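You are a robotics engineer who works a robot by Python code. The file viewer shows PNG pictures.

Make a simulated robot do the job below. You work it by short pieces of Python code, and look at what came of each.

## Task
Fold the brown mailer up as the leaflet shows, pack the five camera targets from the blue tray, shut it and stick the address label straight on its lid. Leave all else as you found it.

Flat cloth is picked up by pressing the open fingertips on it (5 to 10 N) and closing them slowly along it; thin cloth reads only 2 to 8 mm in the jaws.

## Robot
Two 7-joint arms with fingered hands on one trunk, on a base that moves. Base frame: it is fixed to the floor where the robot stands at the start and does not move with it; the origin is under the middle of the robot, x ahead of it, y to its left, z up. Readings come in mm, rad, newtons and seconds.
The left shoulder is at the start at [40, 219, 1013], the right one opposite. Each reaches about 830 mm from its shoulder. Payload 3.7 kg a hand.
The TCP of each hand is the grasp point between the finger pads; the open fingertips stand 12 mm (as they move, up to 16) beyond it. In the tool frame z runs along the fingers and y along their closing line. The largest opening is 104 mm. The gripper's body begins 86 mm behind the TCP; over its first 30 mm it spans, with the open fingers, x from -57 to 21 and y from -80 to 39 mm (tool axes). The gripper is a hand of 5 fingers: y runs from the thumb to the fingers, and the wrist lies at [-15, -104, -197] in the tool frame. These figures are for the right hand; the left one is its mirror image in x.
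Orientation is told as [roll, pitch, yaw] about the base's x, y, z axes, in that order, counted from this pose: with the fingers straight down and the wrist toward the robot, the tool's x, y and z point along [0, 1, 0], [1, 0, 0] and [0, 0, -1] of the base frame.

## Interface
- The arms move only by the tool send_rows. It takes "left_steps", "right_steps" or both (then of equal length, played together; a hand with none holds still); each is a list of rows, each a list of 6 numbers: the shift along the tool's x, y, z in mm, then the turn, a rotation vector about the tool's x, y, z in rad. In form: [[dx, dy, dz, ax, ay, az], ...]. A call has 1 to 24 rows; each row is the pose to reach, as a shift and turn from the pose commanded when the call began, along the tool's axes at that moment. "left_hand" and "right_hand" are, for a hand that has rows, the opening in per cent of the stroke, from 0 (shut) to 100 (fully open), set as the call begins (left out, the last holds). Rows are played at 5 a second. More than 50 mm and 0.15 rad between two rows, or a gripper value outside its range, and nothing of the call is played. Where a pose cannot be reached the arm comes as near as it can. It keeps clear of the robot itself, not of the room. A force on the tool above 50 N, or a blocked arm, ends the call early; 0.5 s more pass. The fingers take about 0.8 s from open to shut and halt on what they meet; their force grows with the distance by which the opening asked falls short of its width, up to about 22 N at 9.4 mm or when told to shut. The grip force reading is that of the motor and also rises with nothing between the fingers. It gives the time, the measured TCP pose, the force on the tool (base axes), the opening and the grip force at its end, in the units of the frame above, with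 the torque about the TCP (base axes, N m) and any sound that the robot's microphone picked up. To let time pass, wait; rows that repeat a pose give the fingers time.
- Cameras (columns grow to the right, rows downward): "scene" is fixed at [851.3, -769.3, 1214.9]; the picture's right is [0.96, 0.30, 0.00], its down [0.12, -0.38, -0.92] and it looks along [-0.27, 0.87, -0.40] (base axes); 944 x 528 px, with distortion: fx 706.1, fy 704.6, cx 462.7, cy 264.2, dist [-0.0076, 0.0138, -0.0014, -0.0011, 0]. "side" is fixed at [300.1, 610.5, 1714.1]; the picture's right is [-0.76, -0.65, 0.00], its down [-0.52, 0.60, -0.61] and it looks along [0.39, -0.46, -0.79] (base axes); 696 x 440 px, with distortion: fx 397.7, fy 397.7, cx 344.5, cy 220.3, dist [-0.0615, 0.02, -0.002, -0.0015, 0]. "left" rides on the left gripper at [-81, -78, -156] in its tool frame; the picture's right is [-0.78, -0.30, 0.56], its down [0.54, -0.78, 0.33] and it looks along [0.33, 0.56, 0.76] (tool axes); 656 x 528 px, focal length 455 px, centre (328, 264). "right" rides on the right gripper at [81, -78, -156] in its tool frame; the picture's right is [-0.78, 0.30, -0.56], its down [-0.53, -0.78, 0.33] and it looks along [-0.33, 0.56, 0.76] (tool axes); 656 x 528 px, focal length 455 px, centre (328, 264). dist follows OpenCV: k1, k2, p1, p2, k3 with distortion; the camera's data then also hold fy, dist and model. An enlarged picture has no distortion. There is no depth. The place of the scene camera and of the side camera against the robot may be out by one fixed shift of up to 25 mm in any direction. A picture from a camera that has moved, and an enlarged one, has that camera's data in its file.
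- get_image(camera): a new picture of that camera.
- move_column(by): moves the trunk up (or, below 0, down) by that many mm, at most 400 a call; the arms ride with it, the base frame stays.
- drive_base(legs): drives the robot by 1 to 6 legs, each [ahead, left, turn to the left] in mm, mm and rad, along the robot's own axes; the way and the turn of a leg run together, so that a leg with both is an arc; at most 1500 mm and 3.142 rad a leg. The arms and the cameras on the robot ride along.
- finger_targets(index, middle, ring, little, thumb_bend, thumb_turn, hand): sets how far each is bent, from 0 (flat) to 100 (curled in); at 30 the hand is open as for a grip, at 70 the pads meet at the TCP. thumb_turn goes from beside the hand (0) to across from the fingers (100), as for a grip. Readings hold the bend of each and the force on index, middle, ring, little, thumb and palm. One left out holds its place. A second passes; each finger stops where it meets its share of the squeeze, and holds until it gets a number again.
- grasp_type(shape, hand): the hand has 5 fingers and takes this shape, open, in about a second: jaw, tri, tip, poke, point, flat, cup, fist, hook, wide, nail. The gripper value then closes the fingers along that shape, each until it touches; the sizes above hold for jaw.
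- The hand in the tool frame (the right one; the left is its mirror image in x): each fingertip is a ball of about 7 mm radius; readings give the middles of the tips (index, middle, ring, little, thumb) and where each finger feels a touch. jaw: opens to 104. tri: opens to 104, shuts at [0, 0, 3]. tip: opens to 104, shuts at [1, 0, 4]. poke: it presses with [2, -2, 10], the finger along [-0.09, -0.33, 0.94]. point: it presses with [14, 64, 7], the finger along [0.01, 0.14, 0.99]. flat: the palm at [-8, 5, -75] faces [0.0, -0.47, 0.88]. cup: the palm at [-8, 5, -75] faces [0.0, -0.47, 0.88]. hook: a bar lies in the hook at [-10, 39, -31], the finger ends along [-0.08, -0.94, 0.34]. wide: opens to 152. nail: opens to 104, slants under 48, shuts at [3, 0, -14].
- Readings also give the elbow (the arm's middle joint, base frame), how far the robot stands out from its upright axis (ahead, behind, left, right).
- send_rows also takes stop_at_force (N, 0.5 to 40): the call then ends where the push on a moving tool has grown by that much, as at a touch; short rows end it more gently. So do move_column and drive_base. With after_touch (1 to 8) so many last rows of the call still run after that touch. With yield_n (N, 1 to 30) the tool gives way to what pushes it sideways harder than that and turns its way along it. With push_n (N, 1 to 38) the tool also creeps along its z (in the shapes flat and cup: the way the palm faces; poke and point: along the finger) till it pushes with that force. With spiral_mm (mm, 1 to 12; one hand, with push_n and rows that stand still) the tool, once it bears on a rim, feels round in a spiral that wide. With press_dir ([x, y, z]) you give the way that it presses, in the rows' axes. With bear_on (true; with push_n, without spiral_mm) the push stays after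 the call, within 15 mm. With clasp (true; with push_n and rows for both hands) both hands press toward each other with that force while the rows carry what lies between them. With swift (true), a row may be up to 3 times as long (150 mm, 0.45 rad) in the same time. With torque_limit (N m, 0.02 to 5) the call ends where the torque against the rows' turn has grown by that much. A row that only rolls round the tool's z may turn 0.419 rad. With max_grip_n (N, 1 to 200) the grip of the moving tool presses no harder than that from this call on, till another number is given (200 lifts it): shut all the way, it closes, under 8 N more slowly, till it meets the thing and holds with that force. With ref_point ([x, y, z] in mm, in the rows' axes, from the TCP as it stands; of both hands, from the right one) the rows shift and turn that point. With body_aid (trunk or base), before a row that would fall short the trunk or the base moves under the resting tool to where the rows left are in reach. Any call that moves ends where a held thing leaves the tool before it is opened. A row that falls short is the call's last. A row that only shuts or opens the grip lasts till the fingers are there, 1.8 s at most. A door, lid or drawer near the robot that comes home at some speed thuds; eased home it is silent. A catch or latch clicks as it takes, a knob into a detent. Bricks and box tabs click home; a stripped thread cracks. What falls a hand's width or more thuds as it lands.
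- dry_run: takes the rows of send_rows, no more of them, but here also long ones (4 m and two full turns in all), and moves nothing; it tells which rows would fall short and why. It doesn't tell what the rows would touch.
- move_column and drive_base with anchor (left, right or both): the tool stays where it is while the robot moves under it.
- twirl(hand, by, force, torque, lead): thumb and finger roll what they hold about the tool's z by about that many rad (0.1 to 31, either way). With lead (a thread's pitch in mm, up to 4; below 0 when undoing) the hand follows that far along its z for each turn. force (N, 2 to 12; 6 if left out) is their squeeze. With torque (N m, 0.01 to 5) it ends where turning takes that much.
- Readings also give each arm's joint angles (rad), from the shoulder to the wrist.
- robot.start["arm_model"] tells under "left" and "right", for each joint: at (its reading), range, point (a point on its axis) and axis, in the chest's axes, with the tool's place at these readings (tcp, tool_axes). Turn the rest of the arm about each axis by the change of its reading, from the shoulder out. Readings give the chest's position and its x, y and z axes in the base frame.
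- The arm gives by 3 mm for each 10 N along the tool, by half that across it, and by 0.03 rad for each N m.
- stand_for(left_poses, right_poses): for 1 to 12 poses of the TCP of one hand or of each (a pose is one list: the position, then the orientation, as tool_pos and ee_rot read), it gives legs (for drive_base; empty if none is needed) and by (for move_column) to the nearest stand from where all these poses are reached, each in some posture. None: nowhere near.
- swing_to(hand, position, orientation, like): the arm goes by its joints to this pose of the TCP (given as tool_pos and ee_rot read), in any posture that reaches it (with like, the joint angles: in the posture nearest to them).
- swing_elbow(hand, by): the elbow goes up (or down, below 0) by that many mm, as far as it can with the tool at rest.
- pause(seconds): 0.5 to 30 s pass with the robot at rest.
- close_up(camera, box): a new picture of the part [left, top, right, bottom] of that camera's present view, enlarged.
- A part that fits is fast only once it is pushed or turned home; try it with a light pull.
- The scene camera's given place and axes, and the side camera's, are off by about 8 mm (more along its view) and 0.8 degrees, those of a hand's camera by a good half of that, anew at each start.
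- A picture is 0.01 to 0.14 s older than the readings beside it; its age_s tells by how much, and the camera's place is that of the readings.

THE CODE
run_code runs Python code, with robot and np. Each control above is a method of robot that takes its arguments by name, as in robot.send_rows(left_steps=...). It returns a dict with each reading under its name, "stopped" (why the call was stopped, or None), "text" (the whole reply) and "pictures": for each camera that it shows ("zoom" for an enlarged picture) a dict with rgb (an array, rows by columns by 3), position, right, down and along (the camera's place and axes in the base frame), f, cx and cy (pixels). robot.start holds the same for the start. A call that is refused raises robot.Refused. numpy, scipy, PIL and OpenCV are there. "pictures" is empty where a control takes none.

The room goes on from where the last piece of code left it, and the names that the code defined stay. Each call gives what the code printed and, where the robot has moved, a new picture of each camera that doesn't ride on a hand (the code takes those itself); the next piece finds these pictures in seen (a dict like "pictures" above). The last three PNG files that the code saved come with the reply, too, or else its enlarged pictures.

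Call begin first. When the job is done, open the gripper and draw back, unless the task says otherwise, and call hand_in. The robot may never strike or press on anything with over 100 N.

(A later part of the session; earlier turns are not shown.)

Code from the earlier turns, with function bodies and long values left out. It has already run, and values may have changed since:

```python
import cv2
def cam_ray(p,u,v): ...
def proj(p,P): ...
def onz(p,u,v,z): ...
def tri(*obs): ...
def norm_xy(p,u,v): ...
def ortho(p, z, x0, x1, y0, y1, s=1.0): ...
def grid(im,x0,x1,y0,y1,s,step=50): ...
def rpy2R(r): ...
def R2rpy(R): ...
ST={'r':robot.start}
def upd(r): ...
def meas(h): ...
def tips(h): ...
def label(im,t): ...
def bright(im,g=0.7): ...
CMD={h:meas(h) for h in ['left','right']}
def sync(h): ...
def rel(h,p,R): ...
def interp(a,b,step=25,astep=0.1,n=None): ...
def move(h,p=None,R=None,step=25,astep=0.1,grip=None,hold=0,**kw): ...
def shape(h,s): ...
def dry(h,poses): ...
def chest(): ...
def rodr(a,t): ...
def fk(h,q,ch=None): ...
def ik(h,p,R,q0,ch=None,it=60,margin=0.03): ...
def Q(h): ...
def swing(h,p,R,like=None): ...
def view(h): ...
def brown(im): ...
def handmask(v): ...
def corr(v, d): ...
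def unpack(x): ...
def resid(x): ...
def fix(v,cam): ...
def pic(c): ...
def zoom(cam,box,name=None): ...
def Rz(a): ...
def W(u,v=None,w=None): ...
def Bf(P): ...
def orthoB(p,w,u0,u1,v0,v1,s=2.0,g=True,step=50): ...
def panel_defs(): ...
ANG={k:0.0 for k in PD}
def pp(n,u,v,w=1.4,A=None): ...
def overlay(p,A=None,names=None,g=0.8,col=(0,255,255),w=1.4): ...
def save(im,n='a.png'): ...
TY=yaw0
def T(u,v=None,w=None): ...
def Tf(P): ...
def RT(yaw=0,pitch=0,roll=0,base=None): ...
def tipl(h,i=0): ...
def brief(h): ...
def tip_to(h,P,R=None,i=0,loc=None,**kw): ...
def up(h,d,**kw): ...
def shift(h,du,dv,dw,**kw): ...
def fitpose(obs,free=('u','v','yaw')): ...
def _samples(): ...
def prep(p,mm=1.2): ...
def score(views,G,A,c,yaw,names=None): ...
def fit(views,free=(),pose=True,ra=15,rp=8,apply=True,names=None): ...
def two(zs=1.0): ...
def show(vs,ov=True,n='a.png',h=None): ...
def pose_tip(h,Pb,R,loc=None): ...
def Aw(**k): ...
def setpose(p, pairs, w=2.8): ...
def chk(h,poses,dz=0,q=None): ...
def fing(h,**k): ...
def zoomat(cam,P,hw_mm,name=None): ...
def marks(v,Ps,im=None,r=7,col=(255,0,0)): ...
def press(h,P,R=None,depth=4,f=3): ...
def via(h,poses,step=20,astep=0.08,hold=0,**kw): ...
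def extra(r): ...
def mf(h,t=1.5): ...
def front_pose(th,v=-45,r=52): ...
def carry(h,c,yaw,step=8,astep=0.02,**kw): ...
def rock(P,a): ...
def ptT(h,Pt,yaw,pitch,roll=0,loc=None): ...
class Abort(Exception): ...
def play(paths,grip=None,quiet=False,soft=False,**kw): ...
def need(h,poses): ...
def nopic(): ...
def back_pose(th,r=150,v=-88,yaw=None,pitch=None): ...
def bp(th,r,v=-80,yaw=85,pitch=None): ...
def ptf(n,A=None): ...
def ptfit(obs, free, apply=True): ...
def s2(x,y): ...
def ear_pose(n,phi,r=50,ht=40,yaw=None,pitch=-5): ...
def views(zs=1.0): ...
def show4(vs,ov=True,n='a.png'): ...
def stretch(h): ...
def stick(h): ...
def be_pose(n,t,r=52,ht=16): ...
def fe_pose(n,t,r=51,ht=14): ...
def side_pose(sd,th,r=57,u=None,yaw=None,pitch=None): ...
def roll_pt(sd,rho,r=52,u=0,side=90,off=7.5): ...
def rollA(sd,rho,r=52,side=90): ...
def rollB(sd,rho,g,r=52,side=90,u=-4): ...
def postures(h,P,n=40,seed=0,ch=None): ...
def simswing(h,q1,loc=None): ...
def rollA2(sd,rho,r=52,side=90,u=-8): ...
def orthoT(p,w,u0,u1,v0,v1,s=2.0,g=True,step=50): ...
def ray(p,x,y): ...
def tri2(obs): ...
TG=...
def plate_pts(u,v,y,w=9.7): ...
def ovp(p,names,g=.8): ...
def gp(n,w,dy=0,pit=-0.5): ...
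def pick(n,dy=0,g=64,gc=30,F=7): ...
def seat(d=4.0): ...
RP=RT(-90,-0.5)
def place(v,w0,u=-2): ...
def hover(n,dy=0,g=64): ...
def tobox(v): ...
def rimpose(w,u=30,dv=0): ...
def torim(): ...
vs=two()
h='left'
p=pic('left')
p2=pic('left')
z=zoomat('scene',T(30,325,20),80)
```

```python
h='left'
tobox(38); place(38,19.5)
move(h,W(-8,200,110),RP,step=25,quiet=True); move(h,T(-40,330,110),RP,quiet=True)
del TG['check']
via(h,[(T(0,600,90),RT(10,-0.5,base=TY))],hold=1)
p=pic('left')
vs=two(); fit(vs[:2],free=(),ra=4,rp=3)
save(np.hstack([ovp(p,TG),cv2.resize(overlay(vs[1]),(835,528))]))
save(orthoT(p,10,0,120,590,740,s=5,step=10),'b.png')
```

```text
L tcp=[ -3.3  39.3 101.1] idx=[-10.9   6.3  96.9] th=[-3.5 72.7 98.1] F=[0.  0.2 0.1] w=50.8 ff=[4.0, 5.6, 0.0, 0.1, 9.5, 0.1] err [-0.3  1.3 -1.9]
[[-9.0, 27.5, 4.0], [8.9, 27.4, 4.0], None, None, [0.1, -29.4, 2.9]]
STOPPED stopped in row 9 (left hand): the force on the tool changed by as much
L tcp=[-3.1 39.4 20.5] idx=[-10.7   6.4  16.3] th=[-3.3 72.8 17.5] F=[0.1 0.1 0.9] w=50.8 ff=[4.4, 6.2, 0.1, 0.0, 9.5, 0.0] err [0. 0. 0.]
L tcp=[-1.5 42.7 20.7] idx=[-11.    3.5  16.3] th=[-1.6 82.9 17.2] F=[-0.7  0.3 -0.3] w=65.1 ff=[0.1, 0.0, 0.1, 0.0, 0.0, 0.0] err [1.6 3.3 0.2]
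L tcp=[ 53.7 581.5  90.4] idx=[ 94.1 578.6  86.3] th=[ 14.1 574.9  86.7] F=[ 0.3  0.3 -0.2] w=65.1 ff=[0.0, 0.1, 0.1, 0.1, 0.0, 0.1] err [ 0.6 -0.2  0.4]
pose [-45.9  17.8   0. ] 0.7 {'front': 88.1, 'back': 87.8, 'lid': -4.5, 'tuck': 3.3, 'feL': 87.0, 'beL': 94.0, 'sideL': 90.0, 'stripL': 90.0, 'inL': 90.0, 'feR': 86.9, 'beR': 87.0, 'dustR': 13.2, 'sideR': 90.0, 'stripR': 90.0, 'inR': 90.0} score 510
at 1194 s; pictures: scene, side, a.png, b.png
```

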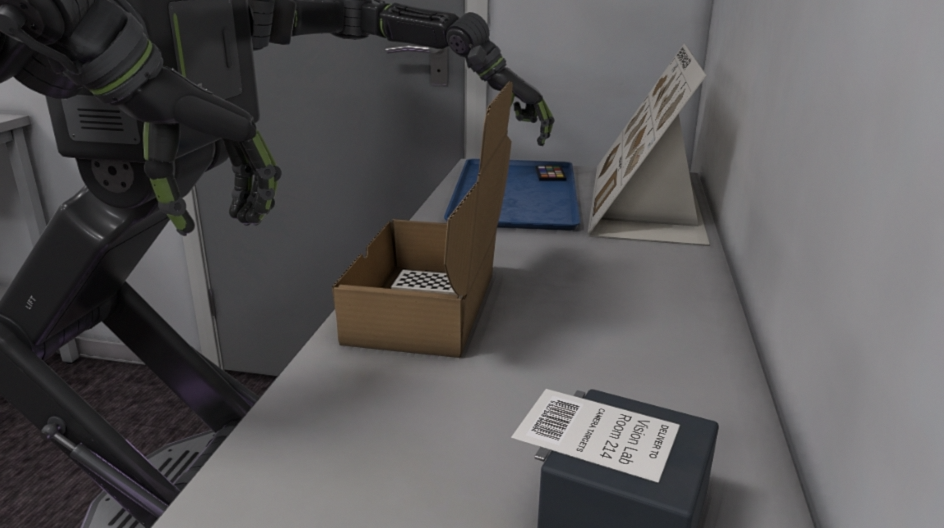

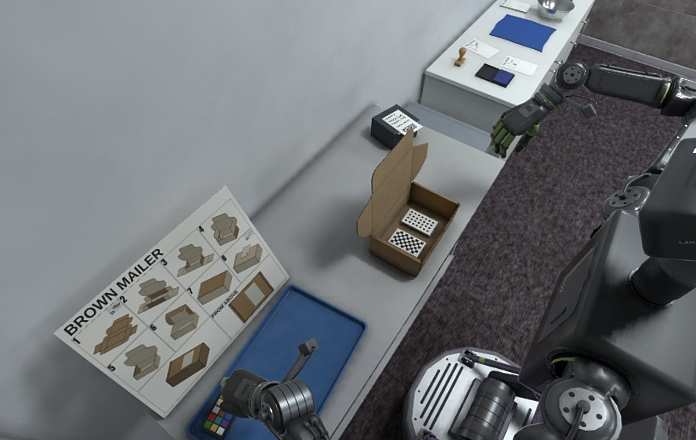

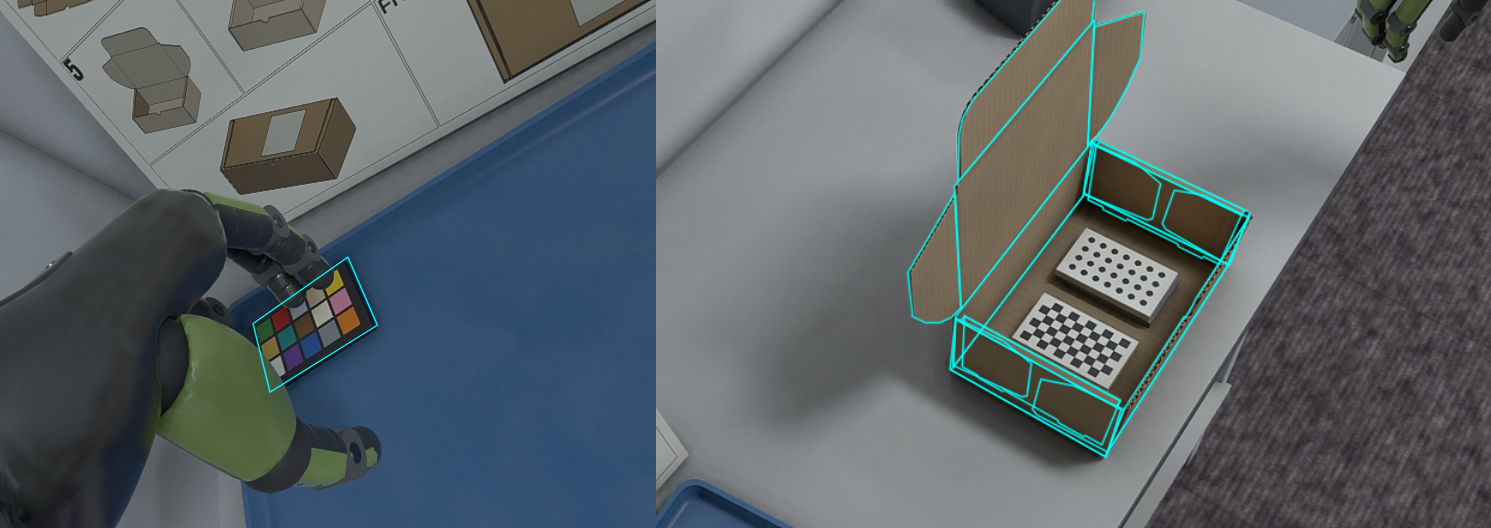

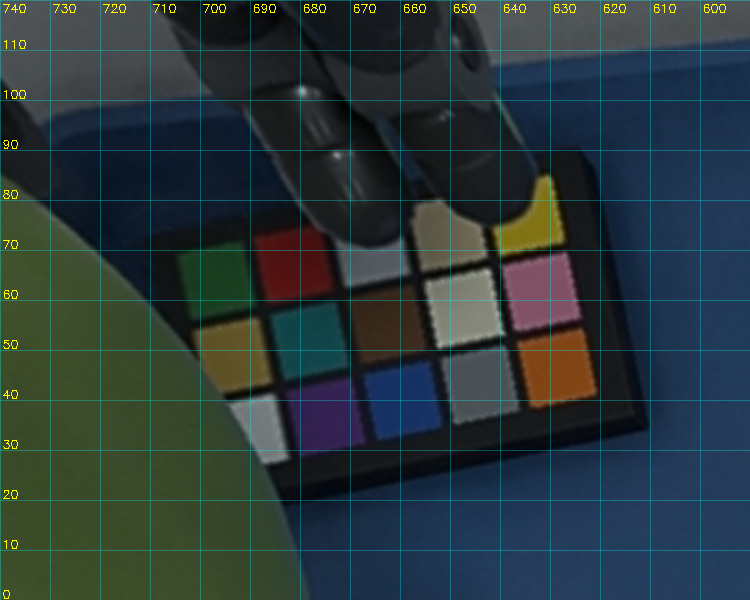

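```python
h='left'
yv=np.array([np.cos(np.radians(11.1)),np.sin(np.radians(11.1))])
c0=np.array([55,661.5]); c=c0-4*yv
TG['colour']=(c[0],c[1],11.1)
via(h,[gp('colour',40),gp('colour',27)],step=12,hold=1,quiet=True); print(Tf(tips(h)[[0,1,4]]).round(1))
move(h,*gp('colour',15.5),step=1,stop_at_force=1.5); print(Tf(tips(h)[[0,1,4]]).round(1))
p1=pic('left')
d=Rz(TY)@np.r_[-28*yv,0]
move(h,CMD[h][0]+d,step=2,stop_at_force=4); print(Tf(tips(h)[[0,1,4]]).round(1))
move(h,CMD[h][0]-d/7+[0,0,2],step=2,quiet=True); up(h,22,step=5,hold=1,quiet=True)
p=pic('left')
save(np.hstack([bright(p1['rgb'],.8),bright(p['rgb'],.8)]))
save(orthoT(p,10,-30,120,590,740,s=4,step=10),'b.png')
```

```text
[[ 92.2 658.8  21.5]
 [ 88.5 676.4  22.4]
 [ 12.4 652.8  22. ]]
STOPPED stopped in row 9 (left hand): the force on the tool changed by as much
L tcp=[104.3 642.3  19.8] idx=[144.2 640.2  17.1] th=[ 64.8 635.   16.1] F=[-0.4 -0.2  0.2] w=64.1 ff=[0.5, 0.1, 0.0, 0.0, 0.0, 0.0] err [0. 0. 0.]
[[ 89.9 659.8  17.1]
 [ 86.8 677.1  16.5]
 [ 10.7 653.6  16.1]]
L tcp=[ 78.4 634.7  20.1] idx=[117.7 633.7  16.7] th=[ 38.9 627.4  16.4] F=[0.6 1.  0.3] w=65.3 ff=[0.1, 0.0, 0.1, 0.0, 0.0, 0.0] err [ 1.6 -2.5  0.3]
[[ 63.5 653.   16.7]
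 [ 61.  669.3  16.9]
 [-15.1 645.7  16.4]]
at 1204 s; pictures: scene, side, a.png, b.png
```

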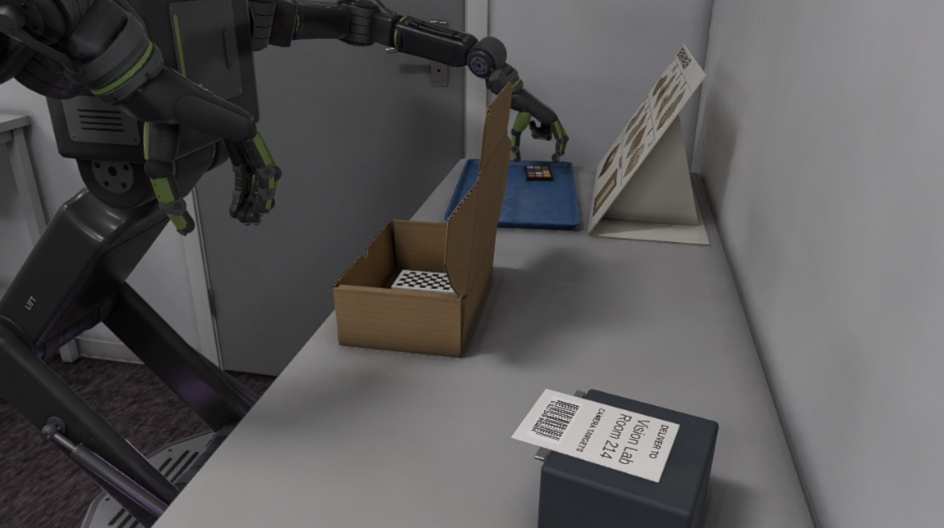

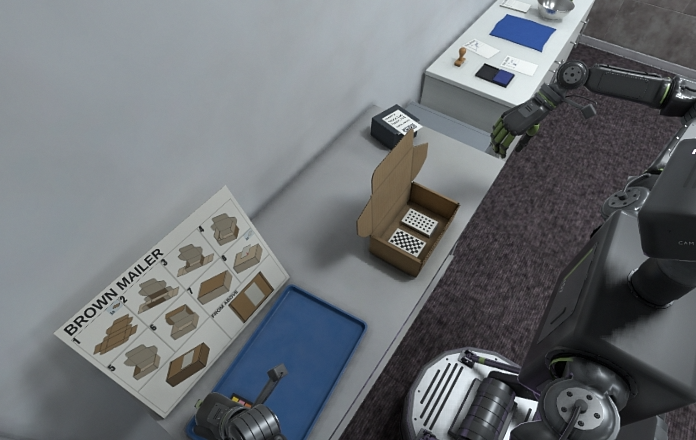

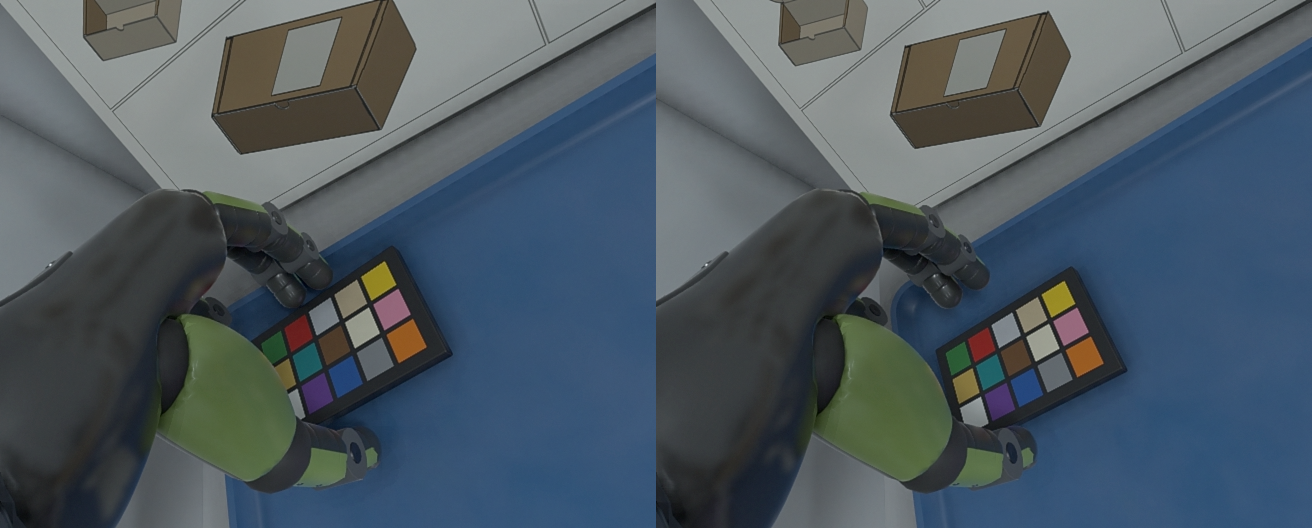

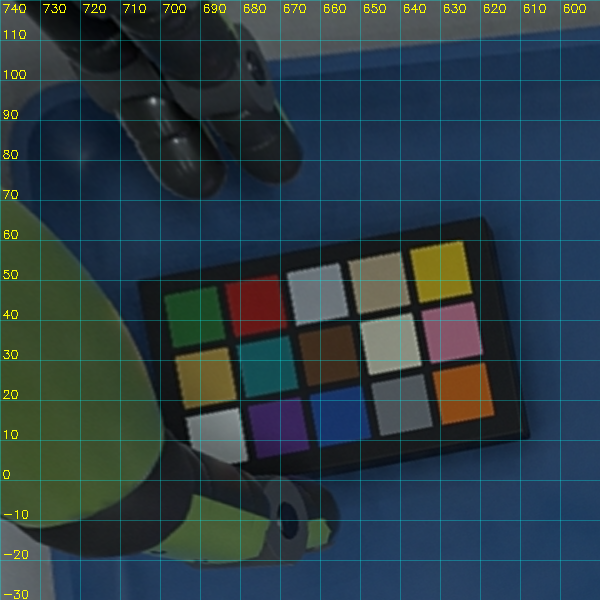

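```python
h='left'
TG['colour']=(31,657.5,10.3)
move(h,*gp('colour',32),step=6,grip=64,hold=2,quiet=True)
pick('colour')
assert meas(h)[0][2]<816.5, 'too high'
up(h,21,step=3,quiet=True); move(h,T(20,560,35),RT(-10,-0.5,base=TY),step=9,astep=0.05,quiet=True); up(h,-21,step=50,quiet=True) if False else None
CMD[h]=(CMD[h][0],CMD[h][1])
def torim2():
    h='left'
    move(h,*rimpose(35,dv=-5),step=9,astep=0.05,hold=1,quiet=True); print(ST['r']['left_touch'])
    move(h,*rimpose(21,dv=-5),step=1,stop_at_force=1.5,quiet=True); print(Tf(meas(h)[0]))
    seat(3.2)
    up(h,5,step=1.5,quiet=True); move(h,*rimpose(29.5,dv=10),step=3,quiet=True)
    up(h,-10,step=1,stop_at_force=1.5,quiet=True); print(Tf(meas(h)[0]))
    seat(3.0)
torim2()
p2=pic('left'); z=zoomat('scene',T(30,325,20),80)
save(np.hstack([bright(p2['rgb'],.8),cv2.resize(bright(z['rgb'],.7),(944,528))[:,200:800]]))
```

```text
STOPPED stopped in row 8 (left hand): the force on the tool changed by as much
touch [[74.9, 657.9, 10.4], [72.2, 674.4, 10.6], [-6.1, 650.3, 10.4]]
L tcp=[ 86.  637.6  14.1] idx=[117.6 635.3  10. ] th=[ 50.4 631.4  10.4] F=[-1.3  0.2  6.6] w=50.9 ff=[3.7, 3.5, 0.0, 0.0, 10.4, 0.0] err [0. 0. 0.]
held [[63.4, 654.6, 10.0], [60.8, 670.3, 11.3], [-3.7, 649.8, 10.4]] [[-9.0, 28.0, 6.0], [8.0, 26.1, 3.7], None, None, [-1.3, -33.7, 6.7]]
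[[-9.0, 25.5, 5.0], [9.0, 26.8, 5.0], None, None, [-0.2, -30.4, 4.7]]
STOPPED stopped in row 6 (left hand): the force on the tool changed by as much
[ 30.612 320.555  26.9  ]
L tcp=[ 79.  301.7  26.4] idx=[ 72.8 269.7  22.4] th=[ 78.4 337.   22.8] F=[-0.2 -1.   0.8] w=52.0 ff=[1.1, 2.1, 0.0, 0.0, 3.2, 0.0]
L tcp=[ 80.2 300.8  25.1] idx=[ 74.  268.9  21. ] th=[ 77.6 336.1  22. ] F=[-0.9 -0.1  2.9] w=52.0 ff=[1.1, 2.1, 0.1, 0.1, 3.1, 0.0] [[-8.1, 26.3, 4.4], [9.8, 25.6, 4.2], None, None, [0.2, -30.2, 3.5]]
L tcp=[ 80.3 300.8  24.7] idx=[ 74.8 269.   20.8] th=[ 78.4 336.   21.9] F=[1.1 0.6 1.9] w=50.0 ff=[4.8, 5.5, 0.0, 0.0, 10.3, 0.1] [[-8.4, 25.9, 3.9], [9.3, 25.6, 4.0], None, None, [0.1, -29.4, 3.2]] sank 2.2
STOPPED stopped in row 5 (left hand): the force on the tool changed by as much
[ 28.464 332.325  24.4  ]
L tcp=[ 78.4 313.4  24.3] idx=[ 71.3 281.4  20.4] th=[ 76.  350.5  21.1] F=[ 0.6 -0.2  2.7] w=51.9 ff=[1.2, 2.0, 0.0, 0.0, 3.3, 0.0]
L tcp=[ 79.3 314.   23.2] idx=[ 72.1 282.1  19.2] th=[ 76.9 351.1  20. ] F=[ 0.3 -0.1  2.6] w=51.9 ff=[1.0, 2.1, 0.0, 0.0, 3.2, 0.0] [[-8.4, 24.9, 4.1], [7.4, 26.0, 3.5], None, None, [0.2, -30.3, 3.0]]
L tcp=[ 79.3 314.   22.8] idx=[ 72.1 282.1  18.8] th=[ 75.3 348.4  19.3] F=[-0.2 -0.1  1.8] w=50.0 ff=[4.5, 5.5, 0.0, 0.0, 10.1, 0.1] [[-8.9, 25.6, 4.2], [8.8, 26.1, 3.9], None, None, [-1.0, -29.5, 3.0]] sank 1.6
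at 1235 s; pictures: scene, side, a.png
```

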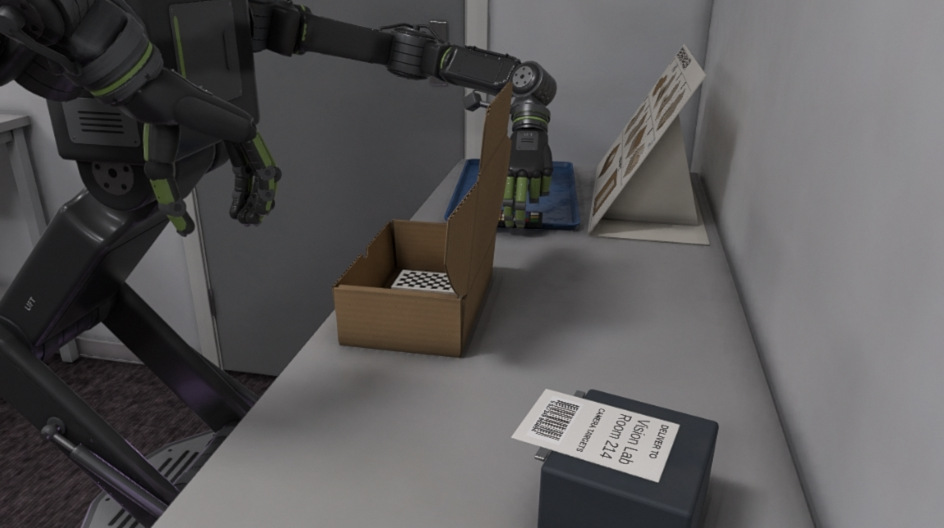

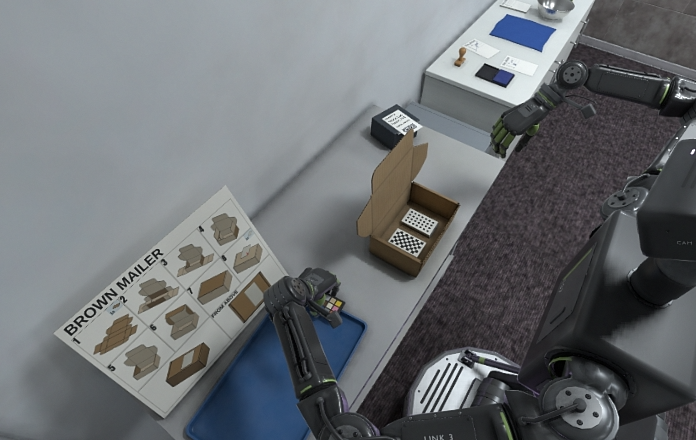

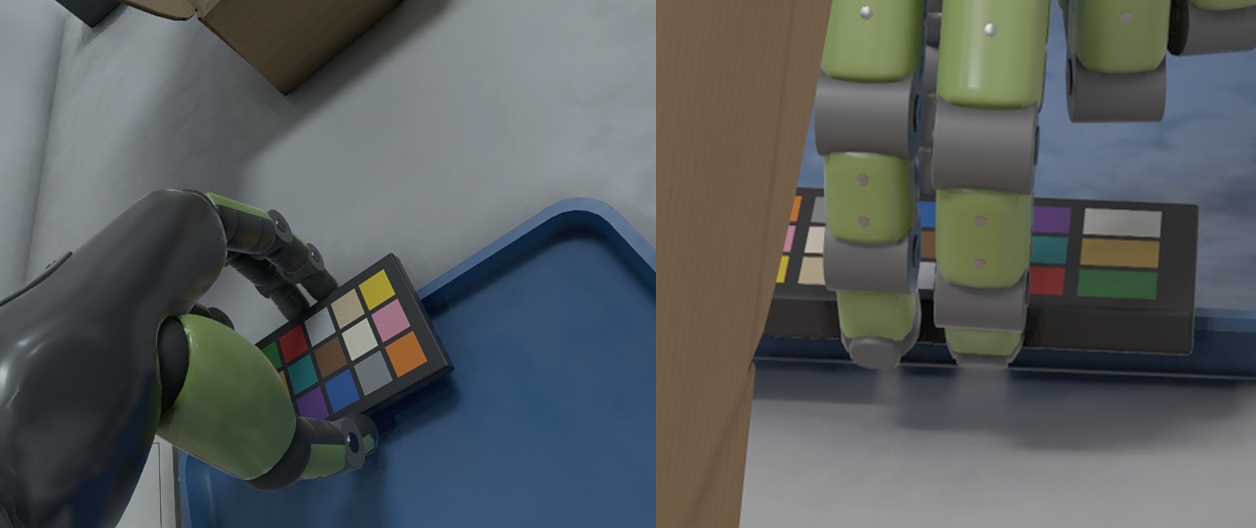

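```python
h='left'
tobox(-42); place(-42,26.5,u=0)
move(h,W(-20,120,150),RP,step=25,quiet=True); p=pic('left')
move(h,W(-60,260,170),RT(-60,0),quiet=True)
vs=two(); fit(vs[:2],free=('back','lid','front','dustL','dustR','tuck'),ra=4,rp=3)
z=zoomat('side',W(0,0,30),150)
save(np.hstack([bright(p['rgb'],.8),cv2.resize(bright(z['rgb'],.8),(835,528))]))
```

```text
L tcp=[  1.1 -42.1 105.2] idx=[ -7.9 -73.6 101.4] th=[  1.3  -7.  102.2] F=[ 0.3  0.7 -0.4] w=50.2 ff=[4.4, 6.2, 0.0, 0.1, 10.5, 0.0] err [ 4.1 -0.1  2.2]
[[-9.4, 25.1, 4.2], [8.3, 25.8, 4.1], None, None, [-0.3, -29.2, 3.1]]
STOPPED stopped in row 11 (left hand): the force on the tool changed by as muc
L tcp=[  3.  -40.8  29.3] idx=[ -6.  -72.3  25.5] th=[ 3.2 -5.7 26.3] F=[ 0.5 -0.7  0.2] w=50.2 ff=[4.3, 5.9, 0.0, 0.0, 10.5, 0.0] err [0. 0. 0.]
L tcp=[  4.1 -40.4  29.6] idx=[ -4.1 -79.4  26. ] th=[ 3.9 -0.3 26.6] F=[ 0.3 -0.   0.5] w=63.9 ff=[0.1, 0.0, 0.0, 0.1, 0.0, 0.0] err [1.1 0.4 0.3]
pose [-44.8  17.9   0. ] 0.7 {'front': 84.3, 'back': 88.5, 'lid': -4.8, 'tuck': 2.2, 'feL': 87.0, 'beL': 94.0, 'dustL': -1.0, 'sideL': 90.0, 'stripL': 90.0, 'inL': 90.0, 'feR': 86.9, 'beR': 87.0, 'dustR': 13.7, 'sideR': 90.0, 'stripR': 90.0, 'inR': 90.0} score 486
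at 1259 s; pictures: scene, side, a.png
```

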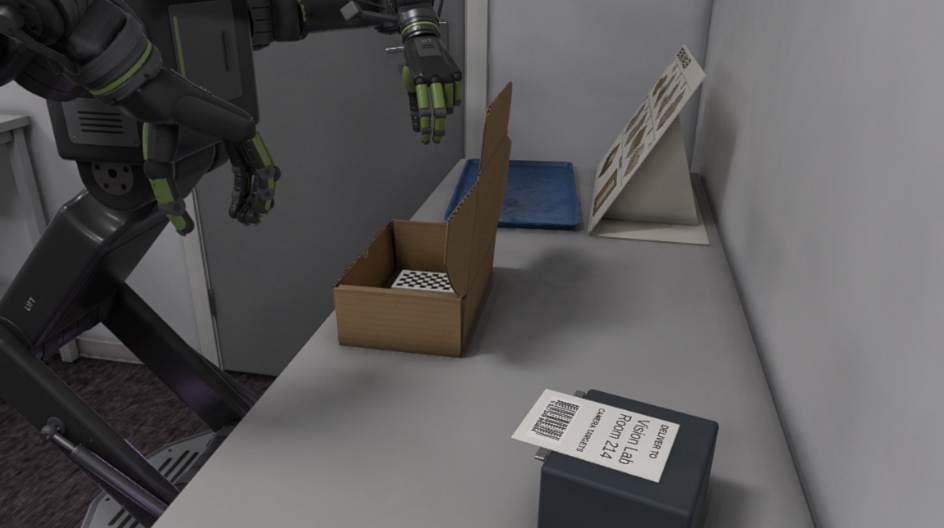

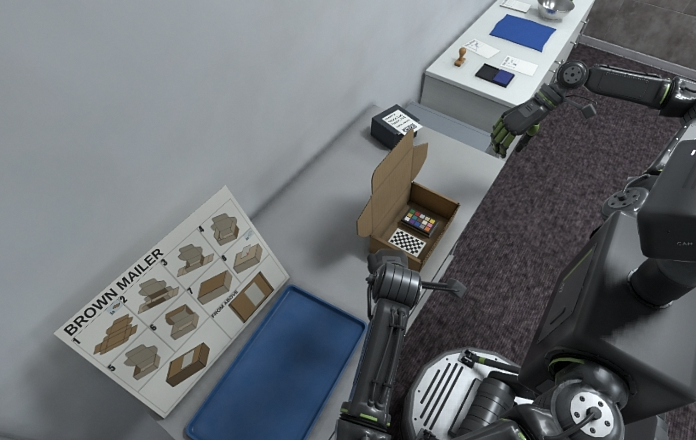

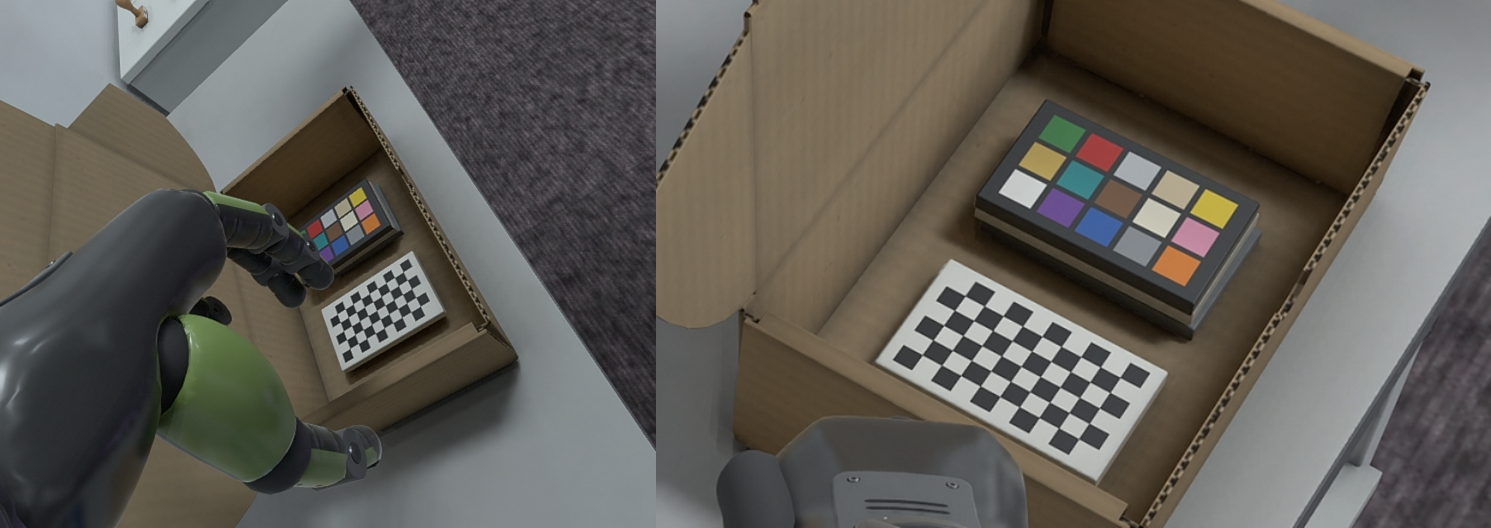

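```python
ANG['front']=87.5
move('right',T(-130,-150,200),RT(70,0,base=TY),quiet=True)
move('left',T(-90,370,190),RT(-70,0,base=TY),quiet=True)
r=upd(robot.drive_base(legs=[[0,-152,0]])); print(extra(r)); sync('left'); sync('right')
print(Tf(chest()[0]))
stick('right')
h='left'
via(h,[(W(-5,150,150),RP),(W(-3,41,115),RP)],grip={h:60})
vs=views(); fit(vs,free=('back','lid','front','dustL','dustR','tuck'),ra=4,rp=3); show4(vs)
save(orthoB(vs[2],17,-80,80,-120,120,s=4,step=10),'b.png')
```

```text
[-498.838   19.282  324.9  ]
[51.0, 93.0, 95.0, 96.0, 100.0, 98.0] [5.5, 24.7, 8.4]
[35.0, 93.0, 95.0, 96.0, 100.0, 98.0] [6.7, 49.0, 6.3]
[22.0, 93.0, 95.0, 96.0, 100.0, 98.0] [9.5, 69.3, -1.9]
[1.0, 93.0, 95.0, 96.0, 100.0, 98.0] [12.0, 96.3, -25.0]
L tcp=[ -3.5  43.7 114. ] idx=[-12.1   5.1 109.9] th=[ -3.8  82.7 111.2] F=[-1.1 -0.9  0.4] w=62.9 ff=[0.0, 0.1, 0.0, 0.0, 0.1, 0.1] err [-0.5  2.7 -1. ]
pose [-46.1  16.    0. ] 1.0 {'front': 87.9, 'back': 88.9, 'lid': -5.7, 'tuck': 2.0, 'feL': 87.0, 'beL': 94.0, 'dustL': -3.4, 'sideL': 90.0, 'stripL': 90.0, 'inL': 90.0, 'feR': 86.9, 'beR': 87.0, 'dustR': 13.8, 'sideR': 90.0, 'stripR': 90.0, 'inR': 90.0} score 786
at 1278 s; pictures: scene, side, a.png, b.png
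```

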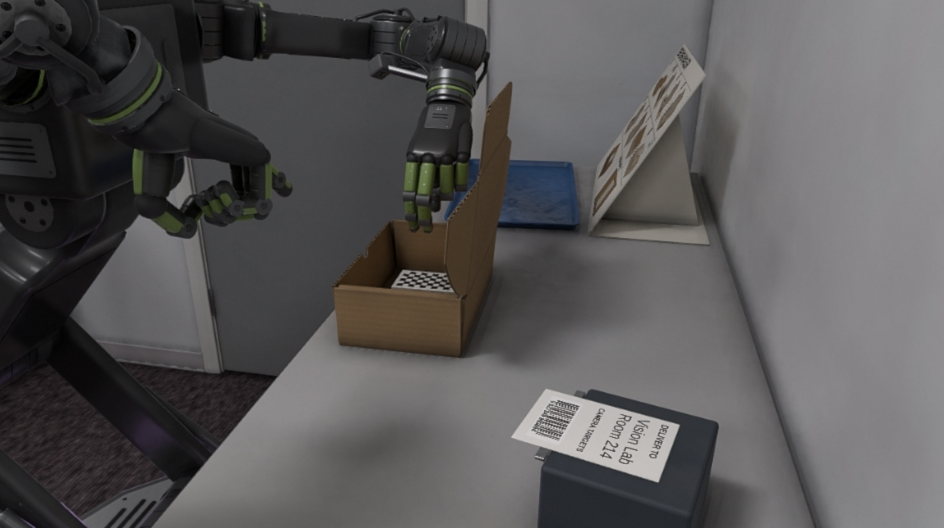

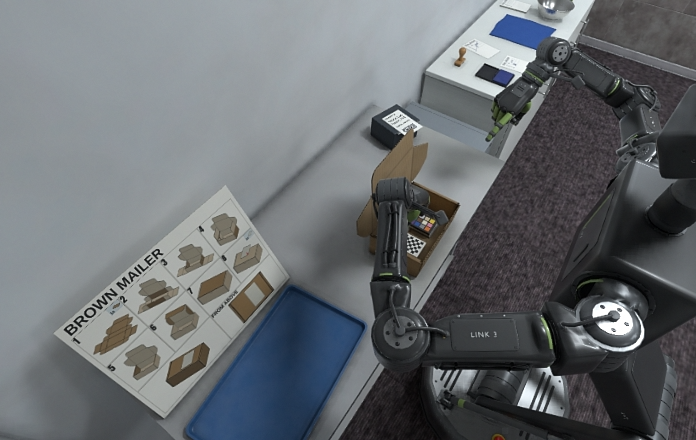

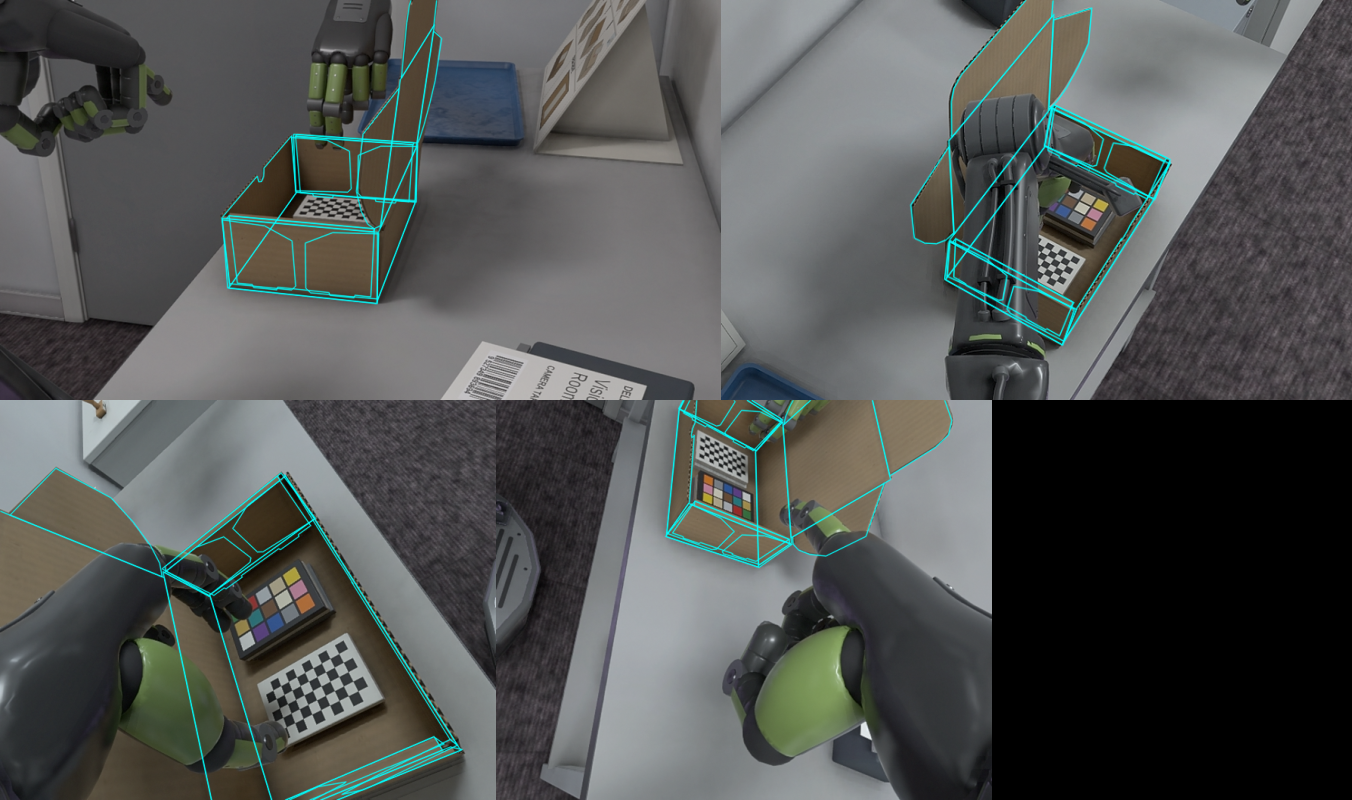

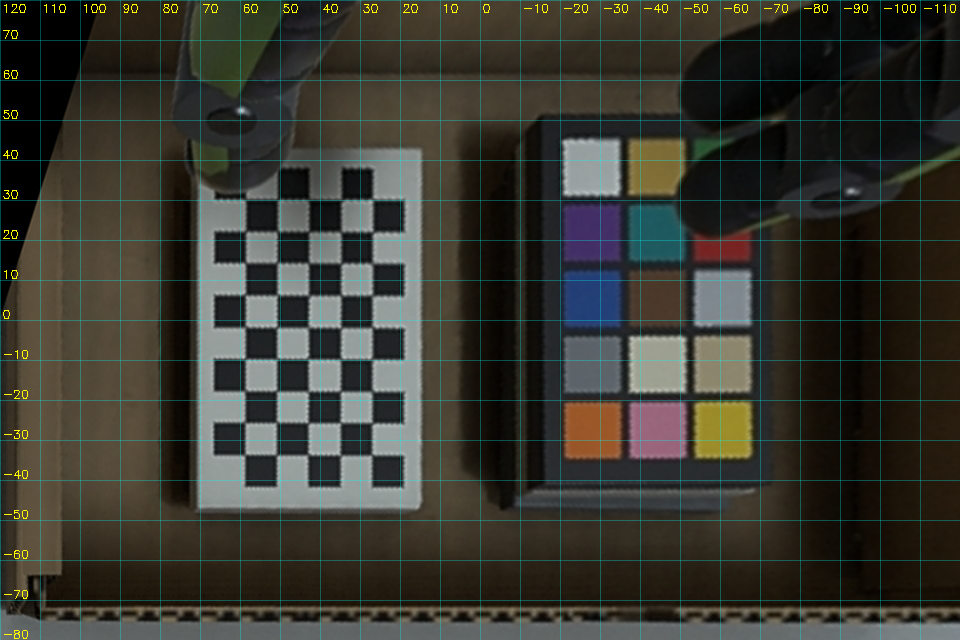

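```python
h='left'
move(h,W(-2,42,32),RP,step=10,stop_at_force=4,quiet=True)
press(h,W(-2,42,9),RP,depth=5.5,f=3); print(Bf(tips(h)[[0,1,4]]).round(1))
h='right'; RS=RT(90,-5)
D0=pose_tip(h,(20,-215,150),RS); D1=pose_tip(h,(100,-205,138),RS); D2=pose_tip(h,(92,-156,135),RS)
DP=[pose_tip(h,p,RS) for p in ((55,-156,133),(34,-155,131),(16,-138,131),(14,-113,133),(30,-88,135))]
print(dry(h,[D0,D1,D2]+DP).split('\n')[0]); chk(h,[D0,D1,D2]+DP)
```

```text
STOPPED stopped in row 8 (left hand): the force on the tool changed by as much
L tcp=[ 0.3 40.1 22.3] idx=[-8.6  1.6 19. ] th=[ 0.4 79.  18.6] F=[-1.1  1.9 10.4] w=62.7 ff=[0.0, 9.8, 0.0, 0.1, 0.0, 0.0] err [ 1.9 -1.8  2.4]
[[-8.6  1.6 19. ]
 [ 9.3  2.6 19.3]
 [ 0.4 79.  18.6]]
every row is in reach
 q [ 0.96  0.83 -0.51  1.25  1.72 -1.8  -1.27] err 0.0 0.0 elbow [-269. -423.  213.] wrist [   9. -416.  307.]
 q [ 1.23  0.57 -0.64  0.68  1.55 -1.8  -1.53] err 0.0 0.0 elbow [-198. -358.  252.] wrist [  88. -405.  295.]
 q [ 1.13  0.57 -0.61  0.92  1.57 -1.74 -1.36] err 0.0 0.0 elbow [-207. -358.  227.] wrist [  80. -356.  292.]
 q [ 1.    0.67 -0.57  1.18  1.63 -1.73 -1.24] err 0.1 0.0 elbow [-237. -386.  204.] wrist [  42. -356.  290.]
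 q [ 0.94  0.72 -0.54  1.3   1.66 -1.71 -1.19] err 0.0 0.0 elbow [-254. -399.  195.] wrist [  21. -356.  288.]
 q [ 0.88  0.74 -0.53  1.43  1.67 -1.68 -1.11] err 0.0 0.0 elbow [-265. -404.  187.] wrist [   3. -339.  288.]
 q [ 0.88  0.71 -0.54  1.48  1.65 -1.66 -1.04] err 0.0 0.0 elbow [-260. -396.  183.] wrist [   1. -314.  290.]
 q [ 0.93  0.64 -0.58  1.43  1.61 -1.65 -1.03] err 0.0 0.0 elbow [-242. -378.  185.] wrist [  16. -289.  292.]
at 1286 s; pictures: scene, side
```

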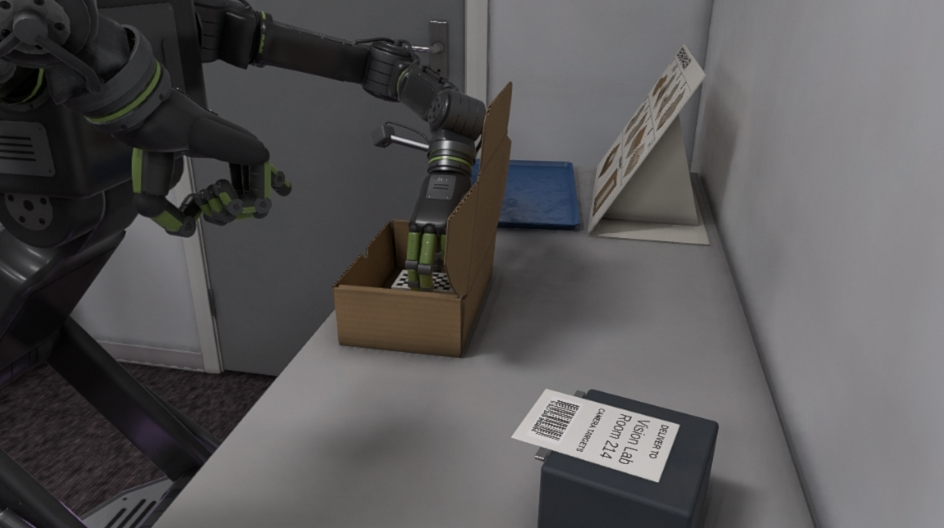

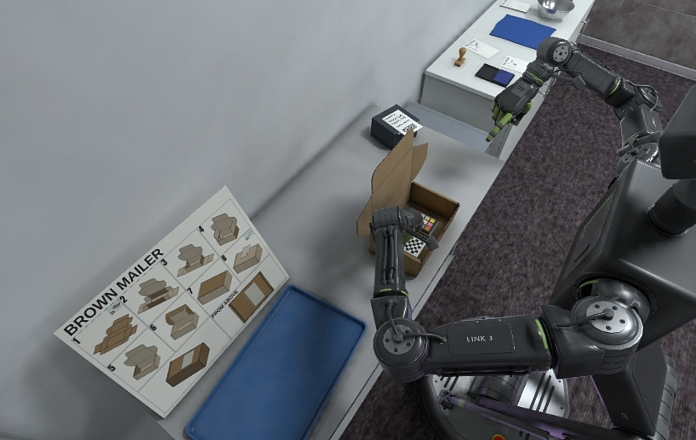

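```python
h='left'
print(ST['r']['left_touch'])
up(h,9,step=2,quiet=True); move(h,W(-3,46,30),RT(-90,0.5),step=2,hold=2)
press(h,W(-3,46,8),RT(-90,0.5),depth=5.5,f=3); print(Bf(tips(h)[[0,1,4]]).round(1),ST['r']['left_touch'])
p=pic('left'); save(np.hstack([bright(p['rgb'],.7),cv2.resize(orthoB(p,17,-80,80,-120,120,s=4,step=10),(792,528))]))
```

```text
[None, [8.1, 52.5, -2.4], None, None, None]
L tcp=[-3.5 46.8 27.9] idx=[-12.4   8.4  23.3] th=[-3.5 85.8 25.5] F=[-0.4  0.4 -0.6] w=62.5 ff=[0.1, 0.0, 0.0, 0.1, 0.0, 0.1] err [-0.5  0.8 -2.1]
STOPPED stopped in row 12 (left hand): the force on the tool changed by as muc
L tcp=[-3.5 44.3 14.2] idx=[-12.3   5.8   9.8] th=[-3.6 83.3 11.6] F=[-0.7  1.9 10.7] w=62.0 ff=[2.8, 6.4, 0.0, 0.0, 1.8, 0.0] err [-0.3 -1.5  4.2]
[[-12.3   5.8   9.8]
 [  3.9   6.4  11.4]
 [ -3.6  83.3  11.6]] [[-13.0, 39.8, 10.2], [10.7, 37.2, 12.4], None, None, [-3.8, -43.7, 11.5]]
at 1292 s; pictures: scene, side, a.png
```

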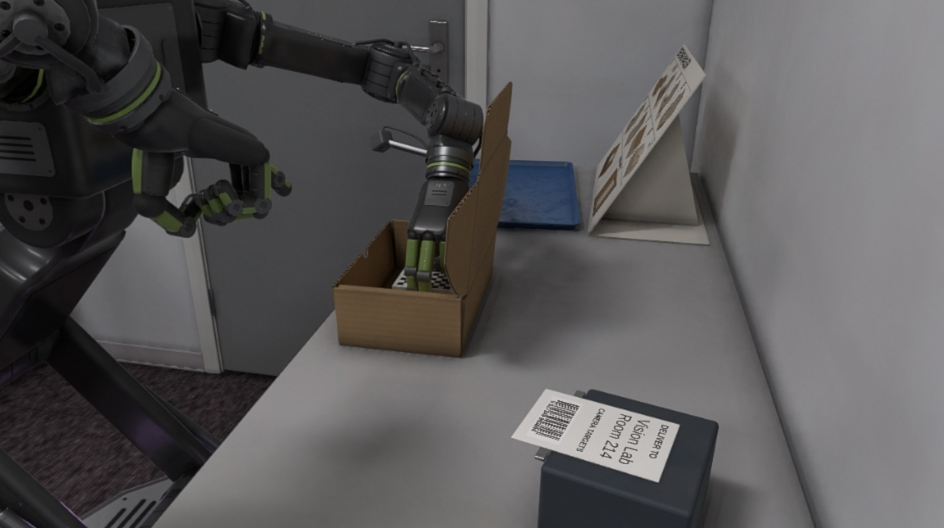

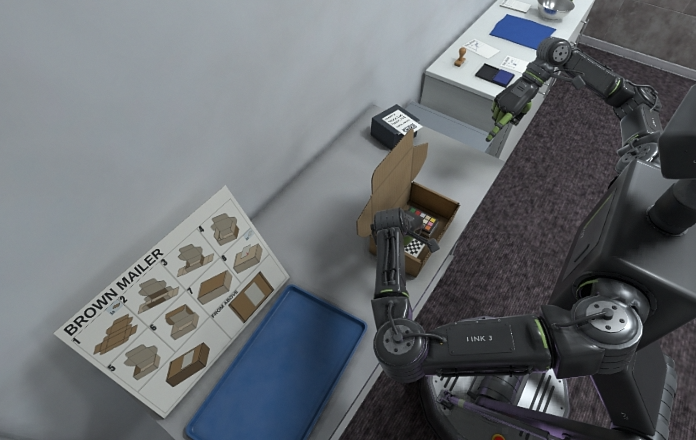

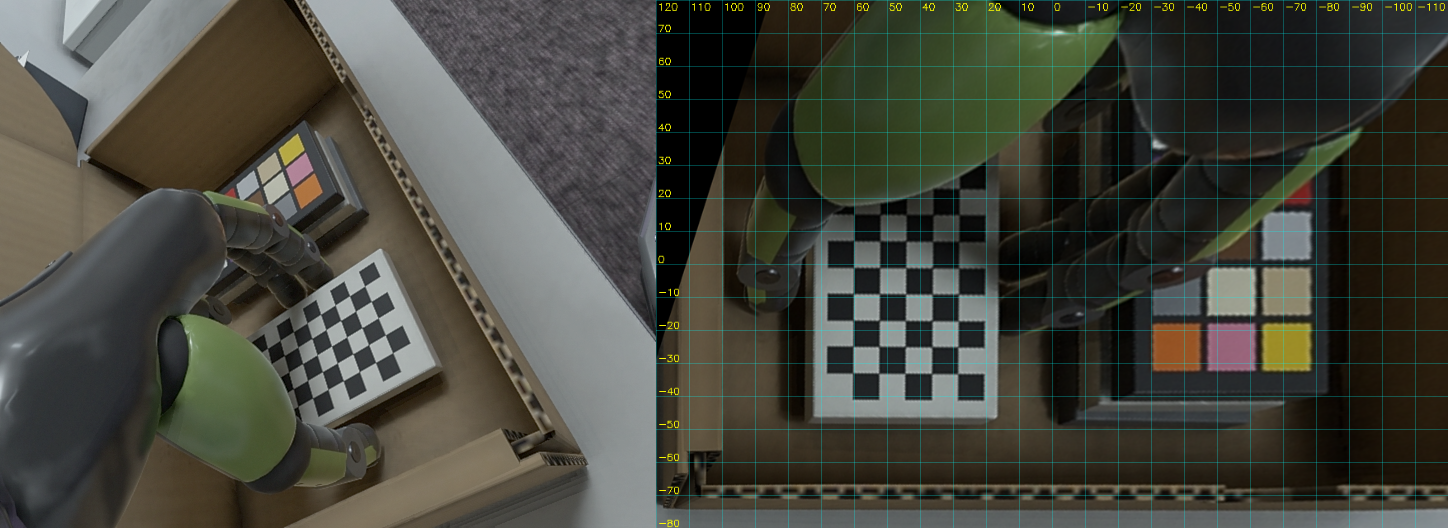

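```python
up('left',-2,step=1,hold=2)
h='right'
via(h,[D0,D1],step=20); move(h,*D2,step=8,stop_at_force=4,hold=1)
via(h,[pose_tip(h,p,RS) for p in ((55,-156,133),(38,-155,131))],step=4,stop_at_force=6,hold=1)
ANG['lid']=4; ANG['dustR']=40
vs=views(); fit(vs,free=('lid','dustR','back','tuck'),ra=12,rp=4); show4(vs); print(brief('left'))
```

```text
L tcp=[-3.  46.  15.1] idx=[-12.5   7.9   9.9] th=[-3.2 85.7 11.6] F=[-2.3  1.7 14. ] w=64.1 ff=[5.2, 9.1, 0.0, 0.0, 0.9, 0.0] err [0.2 0.3 7.1]
R tcp=[ 111.8 -298.3  107.1] idx=[  99.7 -204.6  140.7] th=[ 104.7 -304.   146.1] F=[ 0.4 -0.2  0.7] w=83.6 ff=[0.0, 0.0, 0.1, 0.0, 0.0, 0.0] err [-0.2  3.4 -0.4]
R tcp=[ 104.9 -250.5  105.1] idx=[  92.7 -156.8  138.5] th=[  97.6 -256.2  144. ] F=[-0.2  0.1 -0.7] w=83.7 ff=[0.0, 0.1, 0.0, 0.0, 0.1, 0.0] err [0.9 2.2 0.6]
R tcp=[  49.2 -249.5   99.6] idx=[  36.  -157.   131.5] th=[  42.  -255.2  138.6] F=[ 1.  -2.  -0.1] w=84.5 ff=[1.5, 0.0, 0.0, 0.0, 0.0, 0.1] err [-0.8  2.2 -0.9]
pose [-46.2  15.9   0. ] 1.2 {'front': 87.9, 'back': 88.9, 'lid': 4.0, 'tuck': -1.8, 'feL': 87.0, 'beL': 94.0, 'dustL': -3.4, 'sideL': 90.0, 'stripL': 90.0, 'inL': 90.0, 'feR': 86.9, 'beR': 87.0, 'dustR': 36.8, 'sideR': 90.0, 'stripR': 90.0, 'inR': 90.0} score 676
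L tcp=[-2.1 45.4 14. ] idx=[-11.   11.7   9.9] th=[-1.6 81.3 11. ] F=[-0.4 -2.2 11.9] w=54.5 ff=[4.0, 6.0, 0.1, 0.0, 4.9, 0.1]
at 1303 s; pictures: scene, side, a.png
```

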